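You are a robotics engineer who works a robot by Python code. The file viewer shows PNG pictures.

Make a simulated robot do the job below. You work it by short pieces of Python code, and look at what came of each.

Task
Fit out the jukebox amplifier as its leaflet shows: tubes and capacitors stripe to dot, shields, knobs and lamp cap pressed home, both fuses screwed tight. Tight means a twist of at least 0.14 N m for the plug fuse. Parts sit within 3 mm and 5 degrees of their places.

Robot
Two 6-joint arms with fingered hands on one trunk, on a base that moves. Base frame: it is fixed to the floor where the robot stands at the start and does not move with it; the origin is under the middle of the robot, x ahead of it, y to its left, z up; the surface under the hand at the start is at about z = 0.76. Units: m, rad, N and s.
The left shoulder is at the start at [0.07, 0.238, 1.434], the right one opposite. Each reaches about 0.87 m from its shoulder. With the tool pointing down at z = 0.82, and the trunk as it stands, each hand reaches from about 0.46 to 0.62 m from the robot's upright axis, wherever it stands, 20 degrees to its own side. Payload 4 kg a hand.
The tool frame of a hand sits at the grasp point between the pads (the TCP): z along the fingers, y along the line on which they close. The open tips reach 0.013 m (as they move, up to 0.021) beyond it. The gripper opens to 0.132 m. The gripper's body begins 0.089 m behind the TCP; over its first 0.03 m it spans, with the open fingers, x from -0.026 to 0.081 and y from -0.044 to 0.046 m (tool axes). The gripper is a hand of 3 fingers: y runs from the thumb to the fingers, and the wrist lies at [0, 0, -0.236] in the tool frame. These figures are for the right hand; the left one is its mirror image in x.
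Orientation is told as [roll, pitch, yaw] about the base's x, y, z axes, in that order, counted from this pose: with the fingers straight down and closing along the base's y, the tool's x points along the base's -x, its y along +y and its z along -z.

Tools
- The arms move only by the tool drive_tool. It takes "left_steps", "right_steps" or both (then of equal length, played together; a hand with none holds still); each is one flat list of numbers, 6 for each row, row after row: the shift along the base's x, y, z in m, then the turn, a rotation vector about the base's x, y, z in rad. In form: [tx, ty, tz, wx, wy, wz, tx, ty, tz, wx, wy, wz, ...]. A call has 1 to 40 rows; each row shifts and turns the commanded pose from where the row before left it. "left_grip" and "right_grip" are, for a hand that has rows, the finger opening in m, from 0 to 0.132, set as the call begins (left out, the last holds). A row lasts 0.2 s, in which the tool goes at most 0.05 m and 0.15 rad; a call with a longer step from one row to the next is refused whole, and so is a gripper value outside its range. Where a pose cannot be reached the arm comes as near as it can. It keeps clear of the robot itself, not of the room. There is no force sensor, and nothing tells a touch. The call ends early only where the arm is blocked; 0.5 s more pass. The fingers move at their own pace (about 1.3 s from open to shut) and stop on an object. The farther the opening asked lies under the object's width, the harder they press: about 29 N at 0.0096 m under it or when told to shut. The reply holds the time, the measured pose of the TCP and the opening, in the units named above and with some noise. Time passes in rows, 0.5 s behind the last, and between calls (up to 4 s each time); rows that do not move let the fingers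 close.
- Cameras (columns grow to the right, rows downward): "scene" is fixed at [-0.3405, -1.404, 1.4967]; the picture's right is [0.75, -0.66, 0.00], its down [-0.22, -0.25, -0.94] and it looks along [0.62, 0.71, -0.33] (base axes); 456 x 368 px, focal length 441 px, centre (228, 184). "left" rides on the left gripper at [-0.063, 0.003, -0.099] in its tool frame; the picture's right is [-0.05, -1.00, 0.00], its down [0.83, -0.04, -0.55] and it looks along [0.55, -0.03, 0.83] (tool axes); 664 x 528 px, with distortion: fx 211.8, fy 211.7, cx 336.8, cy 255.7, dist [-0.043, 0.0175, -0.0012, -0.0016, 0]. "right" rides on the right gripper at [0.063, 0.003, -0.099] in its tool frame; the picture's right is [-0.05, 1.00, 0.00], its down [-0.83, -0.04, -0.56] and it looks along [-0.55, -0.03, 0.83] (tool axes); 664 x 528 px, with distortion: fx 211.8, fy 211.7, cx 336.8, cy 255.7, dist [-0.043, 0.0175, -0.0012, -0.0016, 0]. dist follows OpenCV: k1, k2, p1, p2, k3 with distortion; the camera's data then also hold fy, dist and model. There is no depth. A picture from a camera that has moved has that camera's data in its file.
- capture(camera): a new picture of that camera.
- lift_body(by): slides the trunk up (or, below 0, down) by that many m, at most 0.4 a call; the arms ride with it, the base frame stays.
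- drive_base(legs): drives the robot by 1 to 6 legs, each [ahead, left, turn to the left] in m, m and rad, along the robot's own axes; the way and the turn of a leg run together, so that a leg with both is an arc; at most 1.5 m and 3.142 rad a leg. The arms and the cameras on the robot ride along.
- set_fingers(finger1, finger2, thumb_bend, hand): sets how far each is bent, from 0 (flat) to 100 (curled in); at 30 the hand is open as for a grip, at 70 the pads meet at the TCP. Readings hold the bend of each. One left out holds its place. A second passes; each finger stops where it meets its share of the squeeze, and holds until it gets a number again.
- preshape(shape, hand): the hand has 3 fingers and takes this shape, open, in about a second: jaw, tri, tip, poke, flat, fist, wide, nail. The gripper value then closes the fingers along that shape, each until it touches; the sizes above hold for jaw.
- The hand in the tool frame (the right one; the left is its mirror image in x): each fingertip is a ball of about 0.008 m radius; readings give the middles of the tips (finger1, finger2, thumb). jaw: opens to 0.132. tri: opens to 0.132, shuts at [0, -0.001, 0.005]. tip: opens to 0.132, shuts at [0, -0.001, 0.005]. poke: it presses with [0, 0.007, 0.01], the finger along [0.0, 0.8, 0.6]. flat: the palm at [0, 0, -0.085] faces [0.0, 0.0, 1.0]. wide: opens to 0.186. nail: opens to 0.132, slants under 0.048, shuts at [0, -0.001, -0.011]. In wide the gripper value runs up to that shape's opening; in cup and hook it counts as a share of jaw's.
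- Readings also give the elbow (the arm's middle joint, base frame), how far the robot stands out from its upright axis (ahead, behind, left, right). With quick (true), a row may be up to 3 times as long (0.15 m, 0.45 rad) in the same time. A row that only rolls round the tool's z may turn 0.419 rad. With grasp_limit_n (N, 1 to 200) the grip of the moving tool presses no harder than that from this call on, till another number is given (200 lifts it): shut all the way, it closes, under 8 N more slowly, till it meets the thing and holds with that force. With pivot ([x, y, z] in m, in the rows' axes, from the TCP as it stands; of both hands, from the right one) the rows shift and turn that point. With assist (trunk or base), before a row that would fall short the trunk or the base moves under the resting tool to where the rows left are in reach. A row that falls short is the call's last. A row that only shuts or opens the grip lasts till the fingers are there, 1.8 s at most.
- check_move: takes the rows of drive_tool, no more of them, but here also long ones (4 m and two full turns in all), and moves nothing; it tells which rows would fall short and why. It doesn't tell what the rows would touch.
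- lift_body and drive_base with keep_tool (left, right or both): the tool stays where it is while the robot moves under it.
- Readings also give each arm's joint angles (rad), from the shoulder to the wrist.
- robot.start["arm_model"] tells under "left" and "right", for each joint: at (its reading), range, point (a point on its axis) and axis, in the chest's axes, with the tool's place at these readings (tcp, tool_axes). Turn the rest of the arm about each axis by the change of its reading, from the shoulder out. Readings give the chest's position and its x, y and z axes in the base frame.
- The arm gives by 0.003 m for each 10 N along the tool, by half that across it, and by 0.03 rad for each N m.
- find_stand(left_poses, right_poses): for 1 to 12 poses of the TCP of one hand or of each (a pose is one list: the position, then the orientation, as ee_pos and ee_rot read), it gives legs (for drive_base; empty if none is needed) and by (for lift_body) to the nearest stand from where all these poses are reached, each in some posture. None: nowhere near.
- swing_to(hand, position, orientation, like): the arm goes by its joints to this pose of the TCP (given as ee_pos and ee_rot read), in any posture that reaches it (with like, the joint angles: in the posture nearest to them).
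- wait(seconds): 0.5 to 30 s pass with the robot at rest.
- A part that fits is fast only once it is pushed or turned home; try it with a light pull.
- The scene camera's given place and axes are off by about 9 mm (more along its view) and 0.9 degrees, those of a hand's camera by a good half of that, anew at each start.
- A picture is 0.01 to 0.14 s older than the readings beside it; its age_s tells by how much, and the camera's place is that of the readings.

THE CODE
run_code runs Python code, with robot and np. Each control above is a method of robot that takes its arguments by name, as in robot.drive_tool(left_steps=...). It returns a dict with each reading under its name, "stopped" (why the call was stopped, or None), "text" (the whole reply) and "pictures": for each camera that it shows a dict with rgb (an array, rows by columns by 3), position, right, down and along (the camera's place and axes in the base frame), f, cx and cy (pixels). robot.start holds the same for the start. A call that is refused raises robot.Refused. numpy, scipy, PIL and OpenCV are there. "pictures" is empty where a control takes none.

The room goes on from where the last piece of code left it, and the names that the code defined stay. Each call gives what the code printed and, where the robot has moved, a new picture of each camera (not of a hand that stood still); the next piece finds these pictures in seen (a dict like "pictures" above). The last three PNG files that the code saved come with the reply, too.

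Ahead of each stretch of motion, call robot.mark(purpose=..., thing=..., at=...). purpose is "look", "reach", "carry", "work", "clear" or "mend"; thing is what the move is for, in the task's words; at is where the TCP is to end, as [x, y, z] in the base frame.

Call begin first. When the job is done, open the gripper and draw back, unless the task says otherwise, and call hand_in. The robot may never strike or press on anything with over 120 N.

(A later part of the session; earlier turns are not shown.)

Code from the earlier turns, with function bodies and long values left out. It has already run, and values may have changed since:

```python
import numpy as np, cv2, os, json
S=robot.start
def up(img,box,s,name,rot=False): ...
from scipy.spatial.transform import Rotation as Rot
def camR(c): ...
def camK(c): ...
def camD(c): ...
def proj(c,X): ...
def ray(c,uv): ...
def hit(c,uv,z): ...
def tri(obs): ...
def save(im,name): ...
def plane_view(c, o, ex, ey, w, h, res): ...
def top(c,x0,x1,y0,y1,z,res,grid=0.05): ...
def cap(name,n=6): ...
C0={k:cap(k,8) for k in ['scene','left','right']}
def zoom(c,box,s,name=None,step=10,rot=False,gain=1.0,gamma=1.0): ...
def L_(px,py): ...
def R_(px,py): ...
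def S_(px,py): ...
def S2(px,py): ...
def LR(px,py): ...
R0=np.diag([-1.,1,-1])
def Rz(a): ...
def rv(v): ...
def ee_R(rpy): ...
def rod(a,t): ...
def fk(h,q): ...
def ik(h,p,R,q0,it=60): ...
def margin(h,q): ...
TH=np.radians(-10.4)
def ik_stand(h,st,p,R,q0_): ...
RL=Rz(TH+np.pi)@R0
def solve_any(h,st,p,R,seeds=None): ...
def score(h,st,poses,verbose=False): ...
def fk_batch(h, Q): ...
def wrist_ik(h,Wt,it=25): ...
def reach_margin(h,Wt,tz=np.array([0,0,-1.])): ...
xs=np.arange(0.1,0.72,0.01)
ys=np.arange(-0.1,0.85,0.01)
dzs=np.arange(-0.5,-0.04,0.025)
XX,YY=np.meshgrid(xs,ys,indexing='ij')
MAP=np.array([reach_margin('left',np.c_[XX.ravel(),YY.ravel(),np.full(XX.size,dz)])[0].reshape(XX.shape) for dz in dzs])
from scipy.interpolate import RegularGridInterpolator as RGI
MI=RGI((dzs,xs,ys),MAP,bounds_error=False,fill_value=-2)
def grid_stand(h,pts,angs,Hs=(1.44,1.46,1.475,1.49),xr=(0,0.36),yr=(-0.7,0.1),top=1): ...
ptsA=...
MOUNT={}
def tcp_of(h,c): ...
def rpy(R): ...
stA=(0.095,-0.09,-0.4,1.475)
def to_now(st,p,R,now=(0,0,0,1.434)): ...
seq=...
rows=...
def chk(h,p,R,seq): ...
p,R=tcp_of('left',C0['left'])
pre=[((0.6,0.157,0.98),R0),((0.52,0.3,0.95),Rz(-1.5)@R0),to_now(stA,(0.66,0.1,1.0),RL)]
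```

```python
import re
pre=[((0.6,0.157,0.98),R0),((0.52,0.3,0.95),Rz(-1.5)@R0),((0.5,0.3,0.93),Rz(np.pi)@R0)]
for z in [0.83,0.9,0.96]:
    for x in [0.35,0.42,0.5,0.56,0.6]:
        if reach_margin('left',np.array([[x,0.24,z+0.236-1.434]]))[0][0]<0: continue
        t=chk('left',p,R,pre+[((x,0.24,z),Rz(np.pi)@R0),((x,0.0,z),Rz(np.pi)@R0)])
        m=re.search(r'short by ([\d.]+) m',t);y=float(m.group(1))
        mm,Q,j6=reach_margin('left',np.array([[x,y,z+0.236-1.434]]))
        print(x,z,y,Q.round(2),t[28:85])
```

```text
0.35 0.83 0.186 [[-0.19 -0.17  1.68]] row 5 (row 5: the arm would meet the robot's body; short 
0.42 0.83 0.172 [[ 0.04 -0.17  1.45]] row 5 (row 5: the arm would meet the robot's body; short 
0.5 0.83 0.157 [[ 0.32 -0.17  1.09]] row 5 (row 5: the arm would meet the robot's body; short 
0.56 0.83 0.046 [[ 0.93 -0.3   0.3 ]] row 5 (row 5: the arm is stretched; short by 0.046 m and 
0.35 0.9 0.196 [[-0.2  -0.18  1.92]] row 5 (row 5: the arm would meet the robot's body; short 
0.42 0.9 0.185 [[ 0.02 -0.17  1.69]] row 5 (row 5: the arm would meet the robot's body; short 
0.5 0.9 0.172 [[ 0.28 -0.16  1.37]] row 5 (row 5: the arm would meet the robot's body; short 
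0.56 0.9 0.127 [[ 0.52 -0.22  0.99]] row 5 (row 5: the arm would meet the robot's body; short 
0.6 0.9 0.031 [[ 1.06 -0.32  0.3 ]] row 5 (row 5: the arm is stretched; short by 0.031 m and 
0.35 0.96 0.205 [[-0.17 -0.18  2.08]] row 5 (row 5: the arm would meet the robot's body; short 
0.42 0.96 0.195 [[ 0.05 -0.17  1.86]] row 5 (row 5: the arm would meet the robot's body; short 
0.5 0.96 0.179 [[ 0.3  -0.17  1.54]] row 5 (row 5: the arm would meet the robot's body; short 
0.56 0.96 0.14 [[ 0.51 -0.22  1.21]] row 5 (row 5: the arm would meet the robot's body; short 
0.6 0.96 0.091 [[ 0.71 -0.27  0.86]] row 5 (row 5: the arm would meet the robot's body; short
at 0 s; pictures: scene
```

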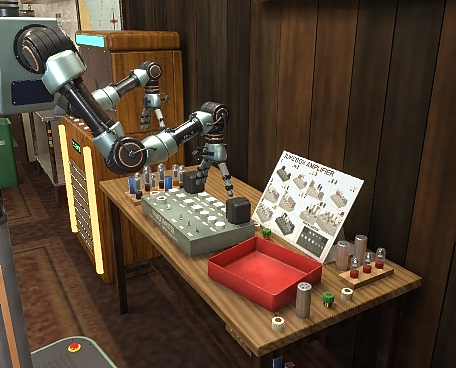

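```python
def reach_margin(h,Wt,tz=np.array([0,0,-1.])):
    Q,e,A,E=wrist_ik(h,Wt)
    W,_,_=fk_batch(h,Q)
    A=A*np.sign(((W-E)*A).sum(1))[:,None]
    j6=np.arccos(np.clip((A*tz).sum(-1),-1,1))
    lim=np.interp(Q[:,0],[0.3,0.5,0.7,1.2],[-0.165,-0.215,-0.265,-0.36])
    m=np.min([2.007-j6,(Q[:,1]-lim)*1.5,Q[:,0]+1.15,(Q[:,2]-0.3)*0.4,2.51-Q[:,2],(1.4-Q[:,1])*0.5],0)-e*20
    return m,Q,j6
MAP=np.array([reach_margin('left',np.c_[XX.ravel(),YY.ravel(),np.full(XX.size,dz)])[0].reshape(XX.shape) for dz in dzs])
MI=RGI((dzs,xs,ys),MAP,bounds_error=False,fill_value=-2)
print('all');grid_stand('left',ptsA,np.arange(-0.6,-0.09,0.05),Hs=(1.4,1.42,1.44,1.46,1.475,1.49),xr=(-0.1,0.3),yr=(-0.4,0.1))
ptsR=[(0.755,0.238,0.895),(0.755,0.238,1.06),(0.62,0.196,0.89),(0.62,0.196,1.0),(0.68,-0.06,0.945),(0.68,-0.06,1.0),(0.668,-0.12,0.945),(0.668,-0.12,1.0)]
ptsC=[(0.683,0.183,0.865),(0.683,0.183,1.0),(0.565,0.275,0.865),(0.565,0.275,0.96),(0.658,-0.18,0.92),(0.648,-0.243,0.92),(0.648,-0.243,0.96)]
ptsO=[(0.747,0.172,0.9),(0.693,0.247,0.9),(0.63,0.259,0.9),(0.556,0.21,0.9),(0.556,0.21,1.0),(0.63,0.259,1.0),(0.582,-0.148,0.96),(0.582,-0.148,1.0)]
for n,pp in [('R',ptsR),('C',ptsC),('O',ptsO),('RC',ptsR+ptsC),('RO',ptsR+ptsO)]:
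    print(n);grid_stand('left',pp,np.arange(-0.6,-0.09,0.1),Hs=(1.4,1.43,1.46,1.49),xr=(-0.1,0.3),yr=(-0.4,0.1))
```

```text
all
[-0.196 -0.6    0.115  0.005  1.49 ] [ 0.3   0.16  0.3  -0.17  0.35  0.27  0.34  0.21 -0.04 -0.01 -0.15 -0.2 ]
[-0.106 -0.55   0.09  -0.035  1.49 ] [ 0.18  0.22  0.29 -0.11  0.26  0.28  0.37  0.23 -0.1   0.04 -0.06 -0.09]
[-0.056 -0.5    0.07  -0.06   1.475] [ 0.09  0.26  0.28 -0.06  0.2   0.28  0.35  0.22  0.03  0.07 -0.03 -0.05]
[-0.088 -0.45   0.055 -0.065  1.44 ] [-0.07  0.24  0.26 -0.09  0.2   0.29  0.31  0.16 -0.08  0.04 -0.07 -0.09]
[-0.106 -0.4    0.04  -0.07   1.4  ] [-0.03  0.16  0.25 -0.01  0.18  0.3   0.25  0.1  -0.05  0.03 -0.09 -0.11]
[-0.16  -0.35   0.055 -0.105  1.4  ] [-0.05  0.16  0.25 -0.03  0.19  0.29  0.22  0.07 -0.02 -0.05 -0.15 -0.16]
[-0.199 -0.3    0.105 -0.165  1.44 ] [-0.19  0.24  0.25 -0.14  0.22  0.28  0.25  0.08 -0.16 -0.2  -0.15 -0.2 ]
[-0.237 -0.25   0.095 -0.18   1.4  ] [-0.18  0.17  0.22 -0.18  0.21  0.28  0.15 -0.   -0.19 -0.23 -0.2  -0.24]
[-0.31  -0.2    0.215 -0.28   1.49 ] [-0.29  0.22  0.24 -0.26  0.26  0.25  0.33  0.17 -0.24 -0.31  0.   -0.04]
[-0.286 -0.15   0.265 -0.345  1.49 ] [-0.28  0.17  0.23 -0.29  0.26  0.22  0.38  0.25 -0.17 -0.23  0.27  0.17]
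[-0.304 -0.1    0.29  -0.36   1.49 ] [-0.3   0.18  0.23 -0.24  0.27  0.23  0.38  0.24 -0.22 -0.3   0.26  0.19]
R
[ 0.229 -0.6    0.065  0.05   1.46 ] [0.23 0.27 0.41 0.28 0.31 0.23 0.24 0.25]
[ 0.19  -0.5    0.075 -0.02   1.46 ] [0.19 0.27 0.39 0.25 0.34 0.19 0.21 0.19]
[ 0.146 -0.4    0.095 -0.095  1.46 ] [0.15 0.27 0.37 0.21 0.31 0.15 0.16 0.15]
[ 0.124 -0.3    0.16  -0.185  1.49 ] [0.12 0.25 0.34 0.12 0.33 0.17 0.14 0.12]
[ 0.101 -0.2    0.2   -0.24   1.49 ] [0.11 0.26 0.33 0.11 0.32 0.15 0.12 0.1 ]
[ 0.077 -0.1    0.25  -0.29   1.49 ] [0.11 0.27 0.31 0.08 0.31 0.14 0.11 0.08]
C
[-0.11 -0.6   0.14  0.02  1.49] [ 0.42  0.27  0.32 -0.11 -0.01 -0.04 -0.1 ]
[ 0.041 -0.5    0.04  -0.12   1.49 ] [0.12 0.27 0.28 0.04 0.21 0.04 0.2 ]
[ 0.096 -0.4    0.04  -0.14   1.46 ] [0.14 0.32 0.28 0.1  0.22 0.13 0.13]
[ 0.103 -0.3    0.025 -0.195  1.4  ] [0.1  0.27 0.26 0.12 0.27 0.13 0.11]
[ 0.066 -0.2    0.095 -0.32   1.4  ] [0.09 0.28 0.22 0.07 0.21 0.08 0.07]
[ 0.041 -0.1    0.195 -0.4    1.43 ] [0.08 0.22 0.15 0.07 0.21 0.06 0.04]
O
[ 0.127 -0.6   -0.005  0.05   1.4  ] [0.13 0.31 0.28 0.31 0.13 0.15 0.16 0.13]
[ 0.065 -0.5    0.005 -0.025  1.4  ] [0.09 0.28 0.28 0.28 0.07 0.16 0.09 0.07]
[-1.0e-03 -4.0e-01  2.5e-02 -9.5e-02  1.4e+00] [ 0.03  0.24  0.29  0.26  0.02  0.18  0.02 -0.  ]
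[-0.045 -0.3    0.09  -0.185  1.46 ] [-0.03  0.18  0.3   0.27 -0.04  0.17 -0.02 -0.05]
[-0.077 -0.2    0.155 -0.25   1.49 ] [-0.05  0.15  0.29  0.27 -0.08  0.18 -0.04 -0.08]
[-0.063 -0.1    0.17  -0.3    1.46 ] [ 0.05  0.1   0.26  0.26 -0.04  0.21 -0.03 -0.06]
RC
[-0.11 -0.6   0.14  0.02  1.49] [ 0.35  0.14  0.4   0.19  0.25  0.19  0.07  0.05  0.42  0.27  0.32 -0.11
 -0.01 -0.04 -0.1 ]
[-0.016 -0.5    0.09  -0.055  1.49 ] [ 0.14  0.25  0.37  0.2   0.37  0.23  0.23  0.22  0.31  0.3   0.3  -0.02
  0.12  0.03  0.  ]
[ 1.00e-03 -4.00e-01  5.50e-02 -8.50e-02  1.43e+00] [0.01 0.22 0.37 0.25 0.3  0.14 0.25 0.16 0.29 0.26 0.27 0.01 0.12 0.04
 0.  ]
[-0.13  -0.3    0.06  -0.085  1.4  ] [-0.06  0.14  0.37  0.13  0.24  0.1   0.09  0.08  0.31  0.12  0.31  0.16
 -0.01 -0.08 -0.13]
[-0.31  -0.2    0.215 -0.28   1.49 ] [-0.29  0.22  0.28 -0.1   0.33  0.17  0.28  0.13  0.3   0.19  0.24 -0.26
  0.02 -0.24 -0.31]
[-0.4   -0.1    0.24  -0.335  1.46 ] [-0.36  0.24  0.25 -0.26  0.25  0.1   0.21  0.04  0.3   0.19  0.22 -0.39
  0.03 -0.28 -0.4 ]
RO
[ 0.105 -0.6    0.005  0.055  1.4  ] [0.13 0.16 0.38 0.24 0.23 0.2  0.14 0.21 0.17 0.33 0.28 0.31 0.13 0.14
 0.12 0.11]
[ 0.014 -0.5    0.02  -0.015  1.4  ] [0.06 0.16 0.37 0.25 0.28 0.14 0.25 0.19 0.17 0.32 0.28 0.28 0.05 0.14
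 0.02 0.01]
[-0.102 -0.4    0.045 -0.08   1.4  ] [ 0.07  0.16  0.36  0.24  0.23  0.08  0.25  0.11  0.19  0.31  0.28  0.26
 -0.05  0.15 -0.09 -0.1 ]
[-0.198 -0.3    0.09  -0.155  1.43 ] [-0.14  0.22  0.35  0.22  0.24  0.08  0.17  0.09  0.18  0.28  0.29  0.25
 -0.17  0.15 -0.16 -0.2 ]
[-0.302 -0.2    0.11  -0.2    1.4  ] [-0.25  0.16  0.35  0.23  0.14 -0.01  0.1  -0.    0.21  0.28  0.29  0.23
 -0.22  0.18 -0.26 -0.3 ]
[-0.361 -0.1    0.195 -0.27   1.46 ] [-0.36  0.27  0.34  0.19  0.24  0.07  0.06  0.03  0.22  0.25  0.3   0.25
 -0.36  0.16 -0.25 -0.33]
at 0 s; pictures: none, as the robot has not moved
```

```python
for n,pp in [('R',ptsR),('C',ptsC),('O',ptsO),('RO',ptsR+ptsO)]:
    print(n);grid_stand('left',pp,np.arange(-0.8,-0.29,0.1),Hs=(1.434,),xr=(-0.15,0.3),yr=(-0.4,0.3))
```

```text
R
[ 0.187 -0.8    0.09   0.185  1.434] [0.36 0.19 0.43 0.28 0.3  0.19 0.19 0.26]
[ 0.204 -0.7    0.045  0.1    1.434] [0.27 0.23 0.37 0.23 0.29 0.2  0.2  0.26]
[ 0.204 -0.6    0.04   0.055  1.434] [0.2  0.21 0.4  0.28 0.28 0.21 0.21 0.26]
[ 0.179 -0.5    0.055  0.01   1.434] [0.19 0.18 0.41 0.28 0.31 0.18 0.21 0.2 ]
[ 0.137 -0.4    0.07  -0.06   1.434] [0.14 0.19 0.4  0.28 0.29 0.14 0.15 0.14]
[ 0.079 -0.3    0.1   -0.135  1.434] [0.09 0.2  0.37 0.24 0.24 0.08 0.09 0.08]
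C
[-0.14  -0.8    0.21   0.155  1.434] [ 0.46  0.25  0.3  -0.06 -0.13 -0.11 -0.14]
[-0.241 -0.7    0.19   0.12   1.434] [ 0.47  0.28  0.36 -0.24 -0.17 -0.19 -0.24]
[-0.369 -0.6    0.155  0.08   1.434] [ 0.47  0.22  0.32 -0.37 -0.14 -0.31 -0.23]
[-0.122 -0.5   -0.01  -0.115  1.434] [-0.11  0.29  0.23 -0.06  0.16 -0.12  0.14]
[ 0.083 -0.4    0.02  -0.135  1.434] [0.14 0.33 0.27 0.08 0.2  0.09 0.16]
[ 0.07  -0.3    0.06  -0.225  1.434] [0.08 0.31 0.25 0.07 0.26 0.09 0.07]
O
[ 0.155 -0.8    0.04   0.2    1.434] [0.26 0.36 0.33 0.42 0.28 0.16 0.15 0.17]
[ 0.163 -0.7    0.01   0.12   1.434] [0.16 0.34 0.31 0.37 0.22 0.16 0.19 0.18]
[ 0.122 -0.6    0.01   0.035  1.434] [0.12 0.3  0.29 0.32 0.12 0.14 0.13 0.13]
[ 0.059 -0.5    0.02  -0.035  1.434] [0.08 0.26 0.3  0.3  0.08 0.16 0.07 0.06]
[-0.026 -0.4    0.045 -0.105  1.434] [ 0.09  0.24  0.3   0.28  0.01  0.16 -0.01 -0.03]
[-0.082 -0.3    0.075 -0.175  1.434] [ 0.08  0.2   0.3   0.25 -0.08  0.17 -0.04 -0.07]
RO
[ 0.067 -0.8    0.065  0.19   1.434] [0.34 0.23 0.43 0.27 0.24 0.25 0.07 0.19 0.33 0.34 0.31 0.42 0.27 0.08
 0.1  0.09]
[ 0.104 -0.7    0.03   0.115  1.434] [0.22 0.22 0.4  0.28 0.23 0.26 0.1  0.21 0.24 0.34 0.29 0.36 0.18 0.11
 0.12 0.11]
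[ 0.081 -0.6    0.02   0.04   1.434] [0.08 0.23 0.38 0.26 0.25 0.24 0.18 0.25 0.17 0.33 0.29 0.32 0.12 0.13
 0.09 0.08]
[-0.027 -0.5    0.04  -0.03   1.434] [ 0.04  0.23  0.37  0.24  0.31  0.17  0.28  0.21  0.18  0.32  0.29  0.29
  0.02  0.12 -0.01 -0.03]
[-0.134 -0.4    0.065 -0.095  1.434] [-0.05  0.23  0.36  0.22  0.28  0.12  0.24  0.15  0.19  0.3   0.29  0.27
 -0.13  0.13 -0.11 -0.13]
[-0.21  -0.3    0.095 -0.155  1.434] [-0.15  0.23  0.35  0.21  0.24  0.08  0.16  0.1   0.2   0.28  0.29  0.25
 -0.2   0.14 -0.17 -0.21]
at 0 s; pictures: none, as the robot has not moved
```

```python
VIEWS=[dict(h='left',c=C0['left'],tag='start'),dict(h='right',c=C0['right'],tag='start')]
READ=[S]
def snap(h,tag='',n=6):
    c=cap(h,n);VIEWS.append(dict(h=h,c=c,tag=tag,read=READ[-1]));return c
def leg_to(cur,st):
    d=st[2]-cur[2];v=Rz(-cur[2]-d/2)@[st[0]-cur[0],st[1]-cur[1],0]
    k=np.sinc(d/2/np.pi);return [float(v[0]/k),float(v[1]/k),float(d)]
robot.mark(purpose='reach',thing='rectifier tube',at=[0.62,0.196,0.89])
o=robot.drive_base(legs=[leg_to((0,0,0),(0.055,0.01,-0.5))]);READ.append(o);print(o['text'])
for h in ['left','right']:
    c=snap(h,'standR');p,R=tcp_of(h,c);print(h,p.round(4),rpy(R).round(4))
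```

```text
clock: 2.2
left_ee_pos: [0.6605, -0.1361, 1.0885]
left_ee_rot: [0.003, 0.005, -0.491]
left_gripper_width: 0.132
left_shape: jaw
left_bend: [30.0, 30.0, 30.0]
left_fingertips: [[-0.0115, 0.074, 0.0053], [0.0121, 0.0747, 0.0047], [0.0001, -0.0756, 0.0049]]
left_joint angles: [0.723, -0.185, 0.0, 1.288, -0.155, -2.014, 1.628]
left_elbow: [0.4045, 0.03, 1.2162]
right_ee_pos: [0.3342, -0.5454, 1.0016]
right_ee_rot: [0.004, 0.003, -0.491]
right_gripper_width: 0.132
right_shape: jaw
right_bend: [30.0, 30.0, 30.0]
right_fingertips: [[0.0113, 0.074, 0.0054], [-0.0119, 0.0742, 0.005], [-0.0001, -0.0753, 0.0041]]
right_joint angles: [0.335, 0.354, 0.0, 1.58, 0.356, -1.915, -1.567]
right_elbow: [0.0643, -0.3917, 1.1619]
trunk travel left (down, up): [-0.88, 0.06]
robot x, y, heading: [0.0549, 0.012, -0.493]
stands out: [0.689, 0.25, 0.301, 0.445]
chest position: [0.0584, 0.0067, 1.435]
chest axes: [[0.882, -0.4712, -0.0033], [0.4712, 0.882, 0.0008], [0.0025, -0.0023, 1.0]]
left [ 0.6592 -0.1357  1.0885] [-4.000e-04  2.600e-03 -4.883e-01]
right [ 0.3341 -0.5464  1.0027] [ 2.000e-04  2.200e-03 -4.916e-01]
at 2 s; pictures: scene, right, left
```

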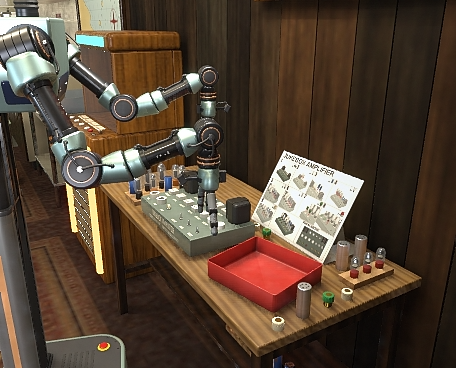

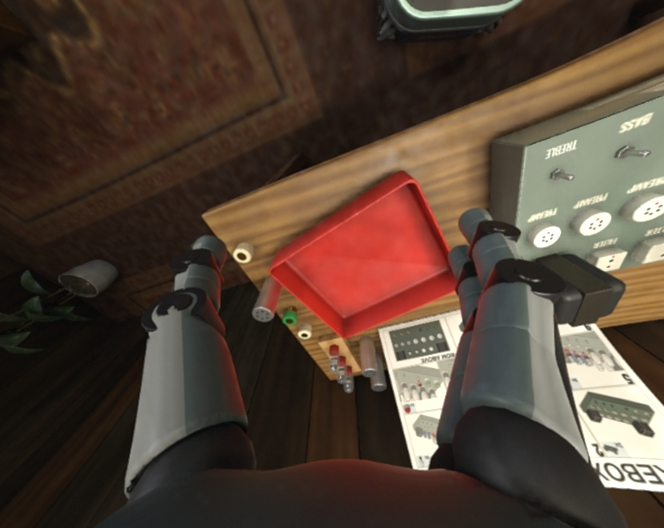

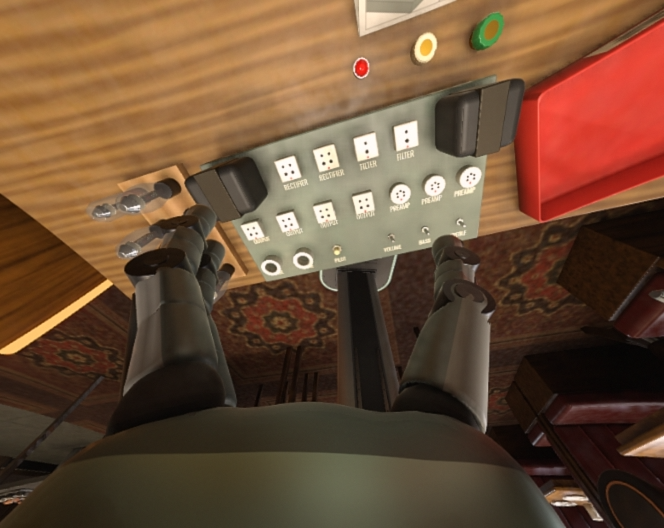

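```python
from scipy.interpolate import PchipInterpolator
CMD={h:tcp_of(h,[v for v in VIEWS if v['h']==h][-1]['c']) for h in ['left','right']}
def yawR(a): return Rz(a)@R0
def make_rows(p0,R0_,wps,v=0.035,w=0.13,smooth=0.02,ease=True):
    # wps: list of (pos, rotvec-from-start (base axes, total)); corner rounding by smoothing
    P_=np.array([np.r_[p0,0,0,0]]+[np.r_[p,r] for p,r in wps],float)
    d=np.maximum(np.linalg.norm(np.diff(P_[:,:3],axis=0),axis=1)/v,np.linalg.norm(np.diff(P_[:,3:],axis=0),axis=1)/w)+1e-9
    T=np.r_[0,np.cumsum(d)];tt=np.linspace(0,T[-1],2001)
    Q=np.stack([np.interp(tt,T,P_[:,k]) for k in range(6)],1)
    if smooth and len(wps)>1:
        k=int(min(600,smooth/v/(tt[1])));
        if k>1:
            ext=np.r_[2*Q[0]-Q[k:0:-1],Q,2*Q[-1]-Q[-2:-k-2:-1]]
            ker=np.hanning(2*k+1);ker/=ker.sum()
            Q=np.stack([np.convolve(ext[:,j],ker,'valid') for j in range(6)],1)
    if ease and T[-1]>1.5:
        n=int(np.ceil(T[-1]+1.0));wt=np.ones(n);wt[0]=0.55;wt[-1]=0.45
    else:
        n=max(1,int(np.ceil(T[-1]-1e-6)));wt=np.ones(n)
    s_=np.r_[0,np.cumsum(wt)]/wt.sum()*T[-1]
    Qs=np.stack([np.interp(s_,tt,Q[:,k]) for k in range(6)],1)
    rows=[]
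    for a,b in zip(Qs[:-1],Qs[1:]):
        rows.append(np.r_[b[:3]-a[:3],(Rot.from_rotvec(b[3:])*Rot.from_rotvec(a[3:]).inv()).as_rotvec()])
    return np.array(rows)
def run_rows(h,rows,grip=None,check=True,**kw):
    flat=[float(x) for x in np.ravel(rows)]
    if check:
        t=robot.check_move(**{h+'_steps':flat})['text'].split('\n')[0]
        if 'every row is in reach' not in t: raise RuntimeError(t)
    a={h+'_steps':flat}
    if grip is not None: a[h+'_grip']=float(grip)
    o=robot.drive_tool(**a,**kw);READ.append(o)
    p,R=CMD[h]
    for r_ in np.reshape(rows,(-1,6)): p=p+r_[:3];R=rv(r_[3:])@R
    CMD[h]=(p,R)
    c=o['pictures'].get(h)
    msg='t=%.1f stopped=%s w=%.4f cmd %s %s'%(o['clock'],o['stopped'],o[h+'_gripper_width'],p.round(4),rpy(R).round(4))
    if c is not None:
        pm,Rm=tcp_of(h,c);msg+='\n   cam-cmd mm %s mrad %s | read-cmd mm %s'%(((pm-p)*1e3).round(1),(Rot.from_matrix(Rm@R.T).as_rotvec()*1e3).round(1),((np.array(o[h+'_ee_pos'])-p)*1e3).round(1))
    print(msg);return o
def go(h,pts,yaw=None,R=None,dyaw=None,grip=None,v=0.035,w=0.13,smooth=0.02,hold=0,fr=None,**kw):
    p0,Rc=CMD[h]
    pts=np.atleast_2d(np.array(pts,float))
    if yaw is not None: R=yawR(yaw)
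    if R is None: R=Rc
    tot=Rot.from_matrix(R@Rc.T).as_rotvec()
    if dyaw is not None and np.sign(tot[2])!=np.sign(dyaw) and abs(tot[2])>1: tot=tot*(1-2*np.pi/np.linalg.norm(tot))
    if fr is None:
        L=np.cumsum(np.linalg.norm(np.diff(np.r_[[p0],pts],axis=0),axis=1))+1e-9;fr=L/L[-1]
    rows=make_rows(p0,Rc,[(p,tot*f) for p,f in zip(pts,fr)],v,w,smooth)
    if hold: rows=np.r_[rows,np.zeros((hold,6))]
    return run_rows(h,rows,grip,**kw)
o=go('left',[(0.665,-0.11,1.04),(0.655,-0.06,1.005)],yaw=-1.6,grip=0.10)
c=snap('left','way1');print(o['left_fingertips'],o['left_bend'],o['left_joint angles'],o['chest position'])
```

```text
t=5.2 stopped=None w=0.0966 cmd [ 0.655 -0.06   1.005] [ 0.   0.  -1.6]
[[-0.0115, 0.0573, 0.0044], [0.012, 0.0563, 0.0051], [-0.0003, -0.0582, 0.0034]] [40.0, 40.0, 41.0] [0.501, -0.04, 0.0, 1.414, -0.042, -1.913, 0.469] [0.0578, 0.0082, 1.4329]
at 5 s; pictures: scene, left
```

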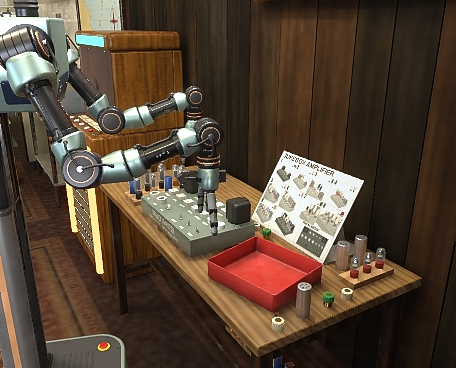

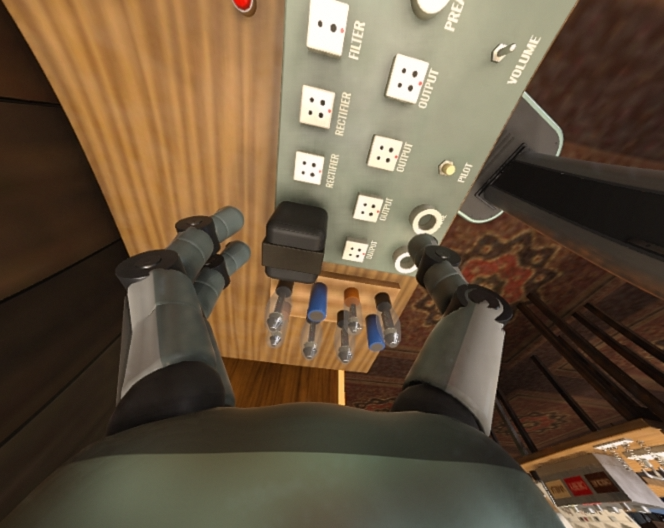

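```python
def snap(h,tag='',n=6):
    c=cap(h,n);VIEWS.append(dict(h=h,c=c,tag=tag,read=READ[-1],cmd=CMD[h]))
    pm,Rm=tcp_of(h,c);p,R=CMD[h]
    print('   view %d cam-cmd mm %s mrad %s | read-cmd mm %s'%(len(VIEWS)-1,((pm-p)*1e3).round(1),(Rot.from_matrix(Rm@R.T).as_rotvec()*1e3).round(1),((np.array(READ[-1][h+'_ee_pos'])-p)*1e3).round(1)))
    return c
pm,Rm=tcp_of('left',c);print(pm-CMD['left'][0],rpy(Rm),o['left_ee_pos'],o['left_ee_rot'])
VIEWS[-1]['cmd']=CMD['left']
o=go('left',[(0.625,0.09,1.0)],yaw=-2.6,grip=0.075)
c=snap('left','way2');print(o['left_fingertips'],o['left_bend'],o['left_joint angles'],o['chest position'])
zoom(c,(150,0,560,400),3,'a.png',step=20,rot=True)
```

```text
[-0.00024276  0.00249293  0.00287405] [ 7.06787902e-04  4.38424118e-03 -1.59588244e+00] [0.6546, -0.0585, 1.0081] [0.0, 0.003, -1.597]
t=7.4 stopped=None w=0.0745 cmd [0.625 0.09  1.   ] [ 0.   0.  -2.6]
   view 5 cam-cmd mm [-0.8  2.4  0.8] mrad [-2.1 -3.9 -5.1] | read-cmd mm [-1.   2.  -0.2]
[[-0.0116, 0.0451, 0.005], [0.0117, 0.0446, 0.0056], [-0.0001, -0.0477, 0.0041]] [48.0, 48.0, 47.0] [0.19, 0.37, 0.0, 1.777, 0.391, -1.946, -0.464] [0.0595, 0.0084, 1.4344]
at 7 s; pictures: scene, left, a.png
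```

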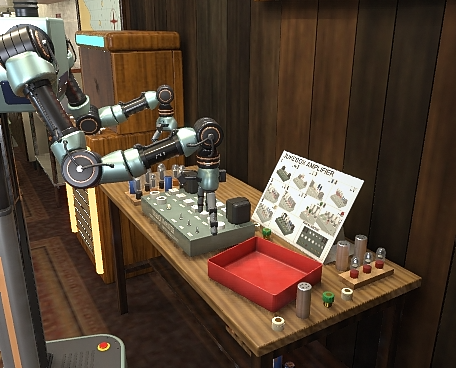

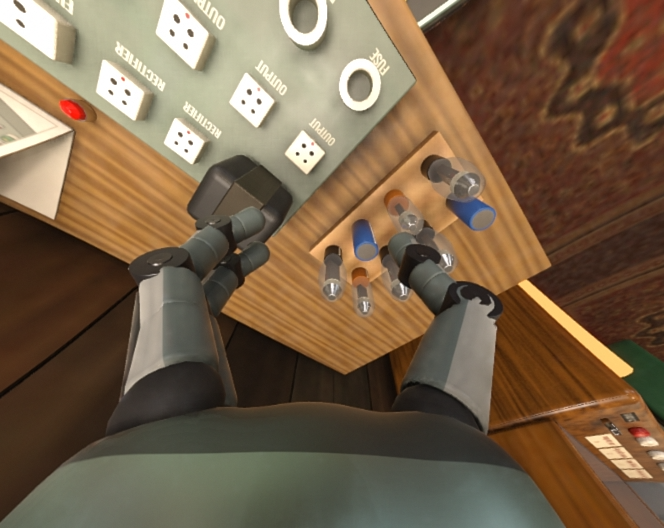

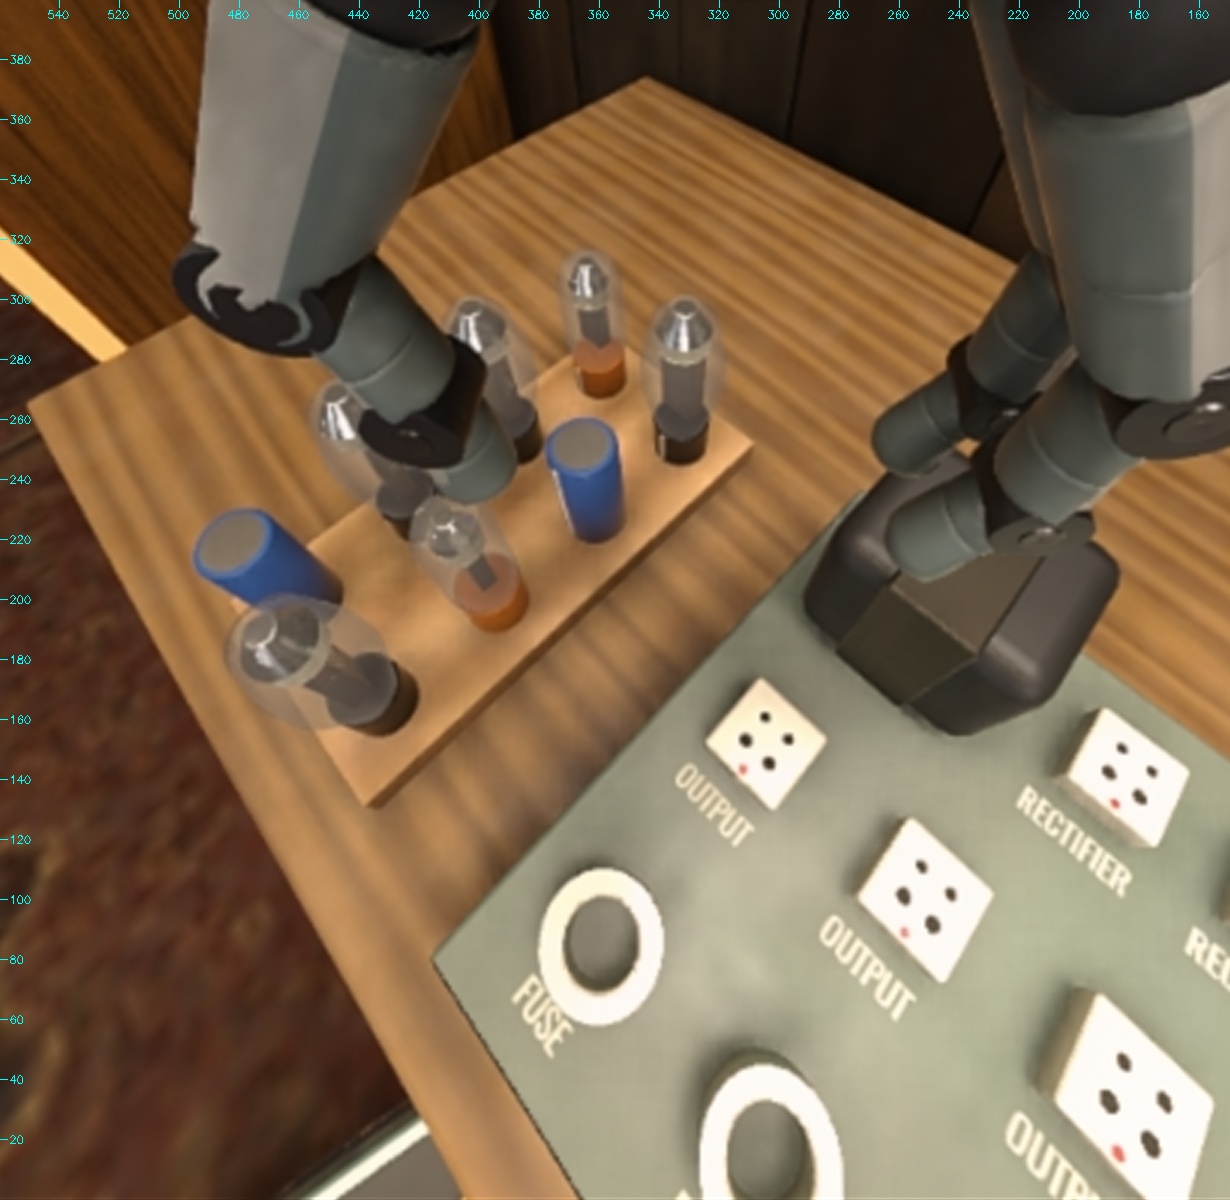

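```python
O0=np.array([0.59,-0.13,0.0])
def cview(c,X0,X1,Y0,Y1,z,res,grid=0.02,org=None,th=None):
    org=O0 if org is None else org; th=TH if th is None else th
    Rc=Rz(th);o=org+Rc@[X1,Y1,0];o=np.array([o[0],o[1],z])
    im=np.clip(plane_view(c,o,-Rc[:,1],-Rc[:,0],Y1-Y0,X1-X0,res),0,255).astype(np.uint8).copy()
    if grid:
        for x in np.arange(np.ceil(X0/grid)*grid,X1,grid):
            r_=int(round((X1-x)/res)); cv2.line(im,(0,r_),(10,r_),(0,255,255),1); cv2.putText(im,'%.0f'%(x*1e3),(12,r_+4),0,0.36,(0,255,255),1)
        for y in np.arange(np.ceil(Y0/grid)*grid,Y1,grid):
            r_=int(round((Y1-y)/res)); cv2.line(im,(r_,0),(r_,10),(0,255,255),1); cv2.putText(im,'%.0f'%(y*1e3),(r_-12,22),0,0.36,(0,255,255),1)
    return im
save(cview(VIEWS[2]['c'],-0.15,0.15,-0.26,0.26,0.84,0.0004),'a.png')
save(cview(VIEWS[4]['c'],-0.15,0.15,-0.26,0.26,0.84,0.0004),'b.png')
save(cview(VIEWS[5]['c'],-0.15,0.15,-0.26,0.26,0.84,0.0004),'c.png')
```

```text
at 7 s; pictures: a.png, b.png, c.png
```

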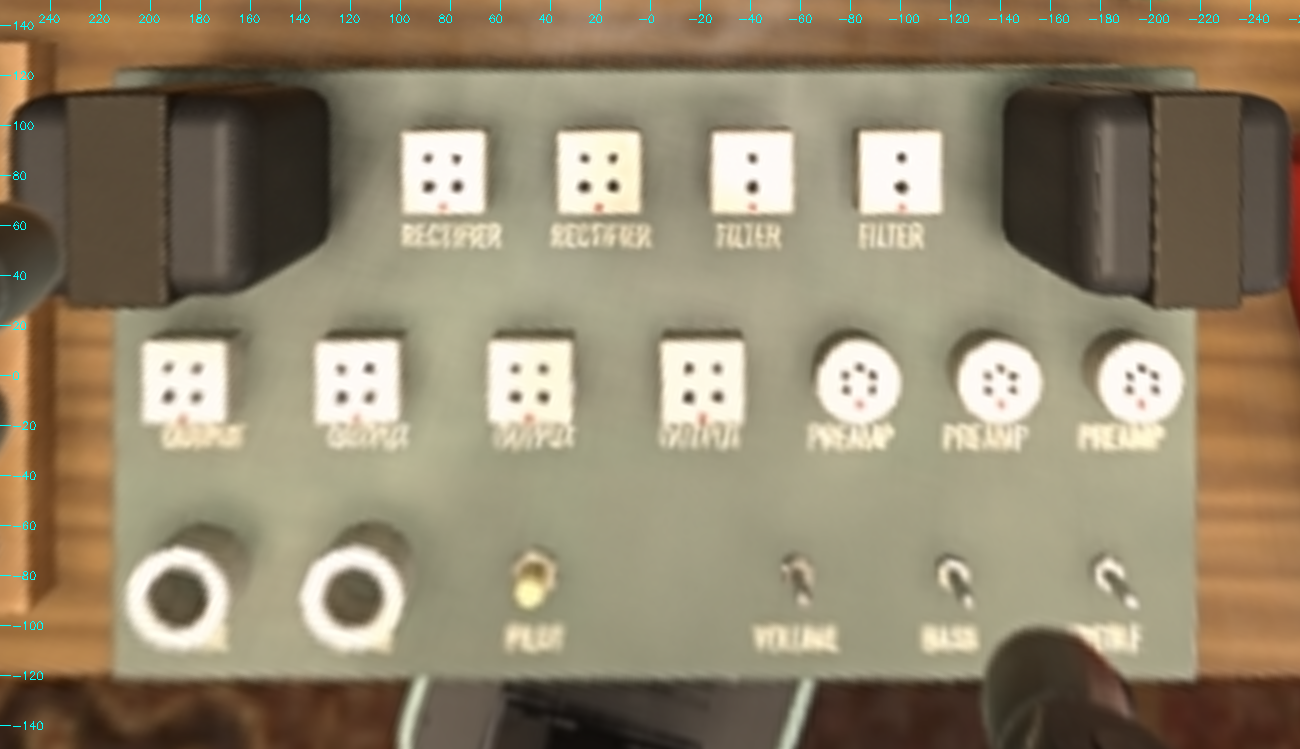

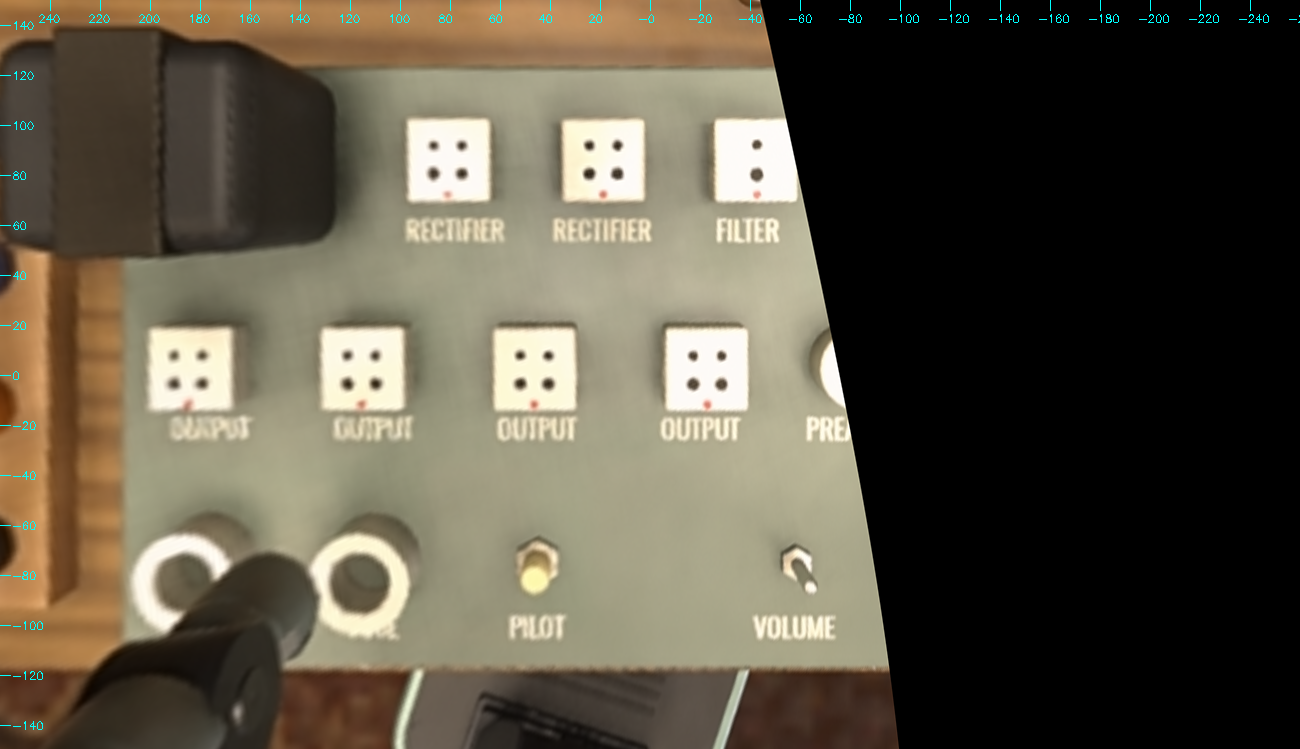

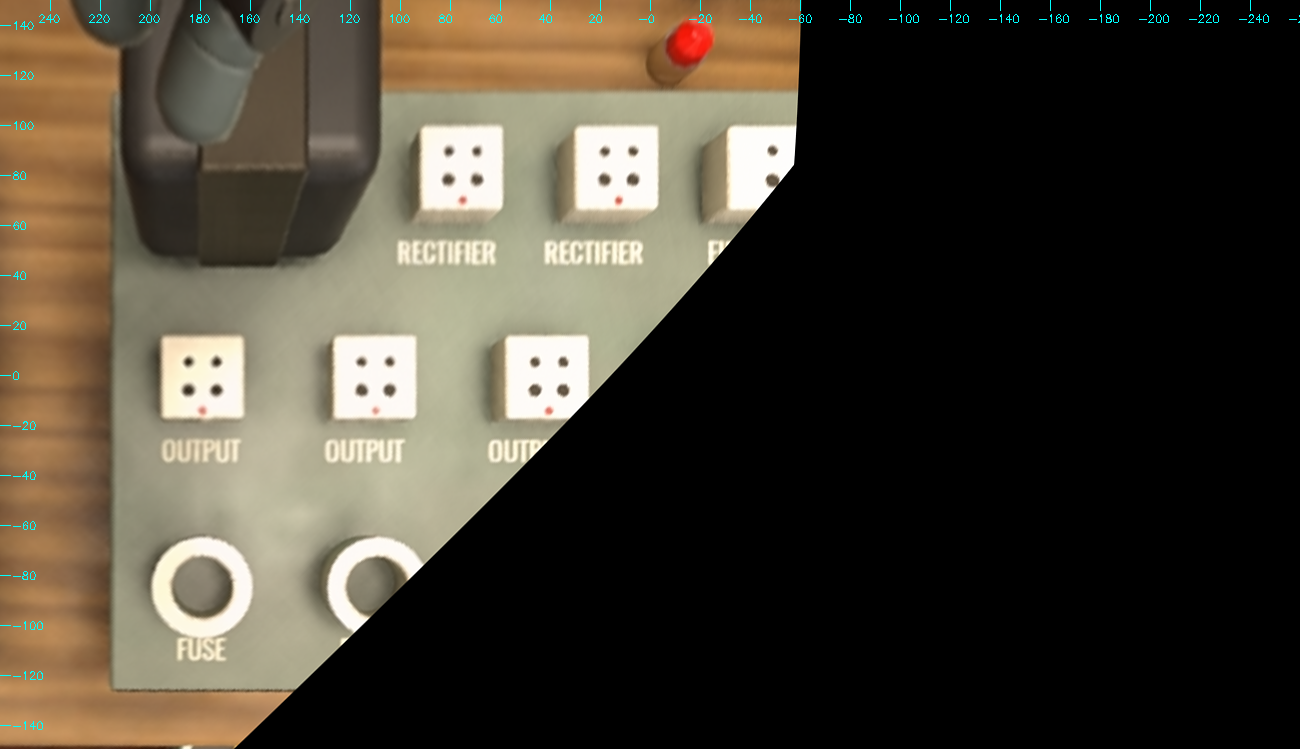

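```python
SOCK={'R1':(83.5,79),'R2':(83.5,17),'F1':(83.5,-44),'F2':(83.5,-103),'O1':(0,182),'O2':(0,113),'O3':(0,44),'O4':(0,-25),'P1':(0,-87),'P2':(0,-143),'P3':(0,-199)}
SOCK={k:np.array(v)*1e-3 for k,v in SOCK.items()}
a_=5.66e-3
PAT={'R':[(a_,a_,1.9e-3),(a_,-a_,1.9e-3),(-a_,a_,2.4e-3),(-a_,-a_,2.4e-3)],'F':[(6e-3,0,2e-3),(-6e-3,0,2.6e-3)],
     'P':[(5.7e-3*np.cos(t),5.7e-3*np.sin(t),1.5e-3) for t in np.radians([0,60,-60,120,-120])]}
PAT['O']=PAT['R']
CH=dict(org=O0.copy(),th=TH,z=0.84)
def sock_w(k,off=(0,0),ch=None):
    ch=ch or CH
    p=ch['org']+Rz(ch['th'])@np.r_[SOCK[k]+np.array(off[:2]),0];p[2]=ch['z']+(ch.get('dzP',0) if k[0]=='P' else 0);return p
RES=0.00025
def sock_patch(c,k,half):
    Rc=Rz(CH['th']);o=sock_w(k)+Rc@[half,half,0]
    return plane_view(c,o,-Rc[:,1],-Rc[:,0],2*half+RES*1.5,2*half+RES*1.5,RES)
def templ(k,half=0.0115,blur=3):
    n=int(round(half/RES));u=np.arange(-n,n+1)*RES;Y,X=np.meshgrid(-u,-u)
    T=np.ones_like(X)
    for x,y,r_ in PAT[k[0]]: T-=((X-x)**2+(Y-y)**2<r_*r_)
    return cv2.GaussianBlur(T.astype(np.float32),(0,0),blur)
def find_sock(c,k,search=0.012,thr=0.8):
    uv=proj(c,sock_w(k))
    if not(np.all(np.isfinite(uv)) and 8<uv[0]<656 and 8<uv[1]<520): return None
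    d=sock_w(k)-c['position'];dist=np.linalg.norm(d)
    if -d[2]/dist<0.3 or (d@c['along'])/dist<0.35: return None
    hf=0.0115 if k[0]!='P' else 0.009
    half=hf+search;pa=sock_patch(c,k,half)[...,0].astype(np.float32)
    T=templ(k,hf,max(2,0.6*dist/212/RES))
    m=cv2.matchTemplate(pa,T,cv2.TM_CCOEFF_NORMED);iy,ix=np.unravel_index(m.argmax(),m.shape)
    if m.max()<thr or min(ix,iy)<1 or ix>=m.shape[1]-1 or iy>=m.shape[0]-1: return None
    fx=0.5*(m[iy,ix-1]-m[iy,ix+1])/(m[iy,ix-1]-2*m[iy,ix]+m[iy,ix+1]);fy=0.5*(m[iy-1,ix]-m[iy+1,ix])/(m[iy-1,ix]-2*m[iy,ix]+m[iy+1,ix])
    n=(T.shape[0]-1)/2
    off=(half-(iy+fy+n)*RES,half-(ix+fx+n)*RES)
    uv=proj(c,sock_w(k,off))
    if not(6<uv[0]<658 and 6<uv[1]<522): return None
    return uv,float(m.max()),np.array(off)
for i,v in enumerate(VIEWS):
    v['obs']={}
    out=[]
    for k in SOCK:
        f=find_sock(v['c'],k,0.016,0.72)
        if f: v['obs'][k]=f[0];out.append('%s %.2f %s'%(k,f[1],(f[2]*1e3).round(1)))
    print(i,v['h'],'; '.join(out))
zoom(VIEWS[0]['c'],(110,190,510,330),3.4,'a.png',gamma=0.6)
zoom(VIEWS[5]['c'],(170,190,470,330),4.5,'b.png',gamma=0.6)
zoom(VIEWS[1]['c'],(150,190,550,330),3.4,'c.png',gamma=0.6)
```

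```text
0 left R1 0.96 [-8.1  6.2]; R2 0.96 [-8.2  5.8]; F1 0.95 [-8.3  5.1]; F2 0.95 [-8.2  4.6]; O1 0.97 [-9.   7.7]; O2 0.98 [-9.   7.3]; O3 0.97 [-9.1  6.6]; O4 0.97 [-9.2  6.2]; P1 0.84 [-8.9  5.8]; P2 0.83 [-9.   5.3]; P3 0.82 [-9.   4.9]
1 right F2 0.99 [ 2.5 -1.6]; O1 0.95 [-0.1 11.3]; O2 0.97 [-0.3  8.7]; O3 0.96 [-0.4  5.9]; P1 0.95 [-0.4  0.5]; P2 0.93 [-0.5 -2. ]; P3 0.90 [-0.6 -4.5]
2 left R1 0.98 [-2.4  4.1]; R2 0.99 [-2.3  3.6]; F1 0.98 [-2.4  3.1]; F2 0.98 [-2.3  2.6]; O1 0.97 [-2.9  5.1]; O2 0.97 [-3.1  4.9]; O3 0.99 [-3.   4.4]; O4 0.98 [-3.   3.9]; P1 0.93 [-2.8  3.4]; P2 0.96 [-3.1  2.9]; P3 0.94 [-3.   2.3]
3 right P2 0.88 [6.5 2.7]; P3 0.90 [ 6.  -0.1]
4 left R1 0.99 [2.8 2.1]; R2 0.99 [2.8 1.8]; F1 0.98 [2.8 1.5]; O1 0.99 [2.3 2.9]; O2 0.99 [2.3 2.5]; O3 0.99 [2.3 2.4]; O4 0.98 [2.1 2.2]
5 left R1 0.98 [ 0.5 -3.9]; R2 0.97 [ 0.5 -4.4]; O1 0.99 [-0.3 -2.8]; O2 0.99 [-0.2 -3.1]; O3 0.97 [-0.3 -3.5]
at 7 s; pictures: a.png, b.png, c.png
```

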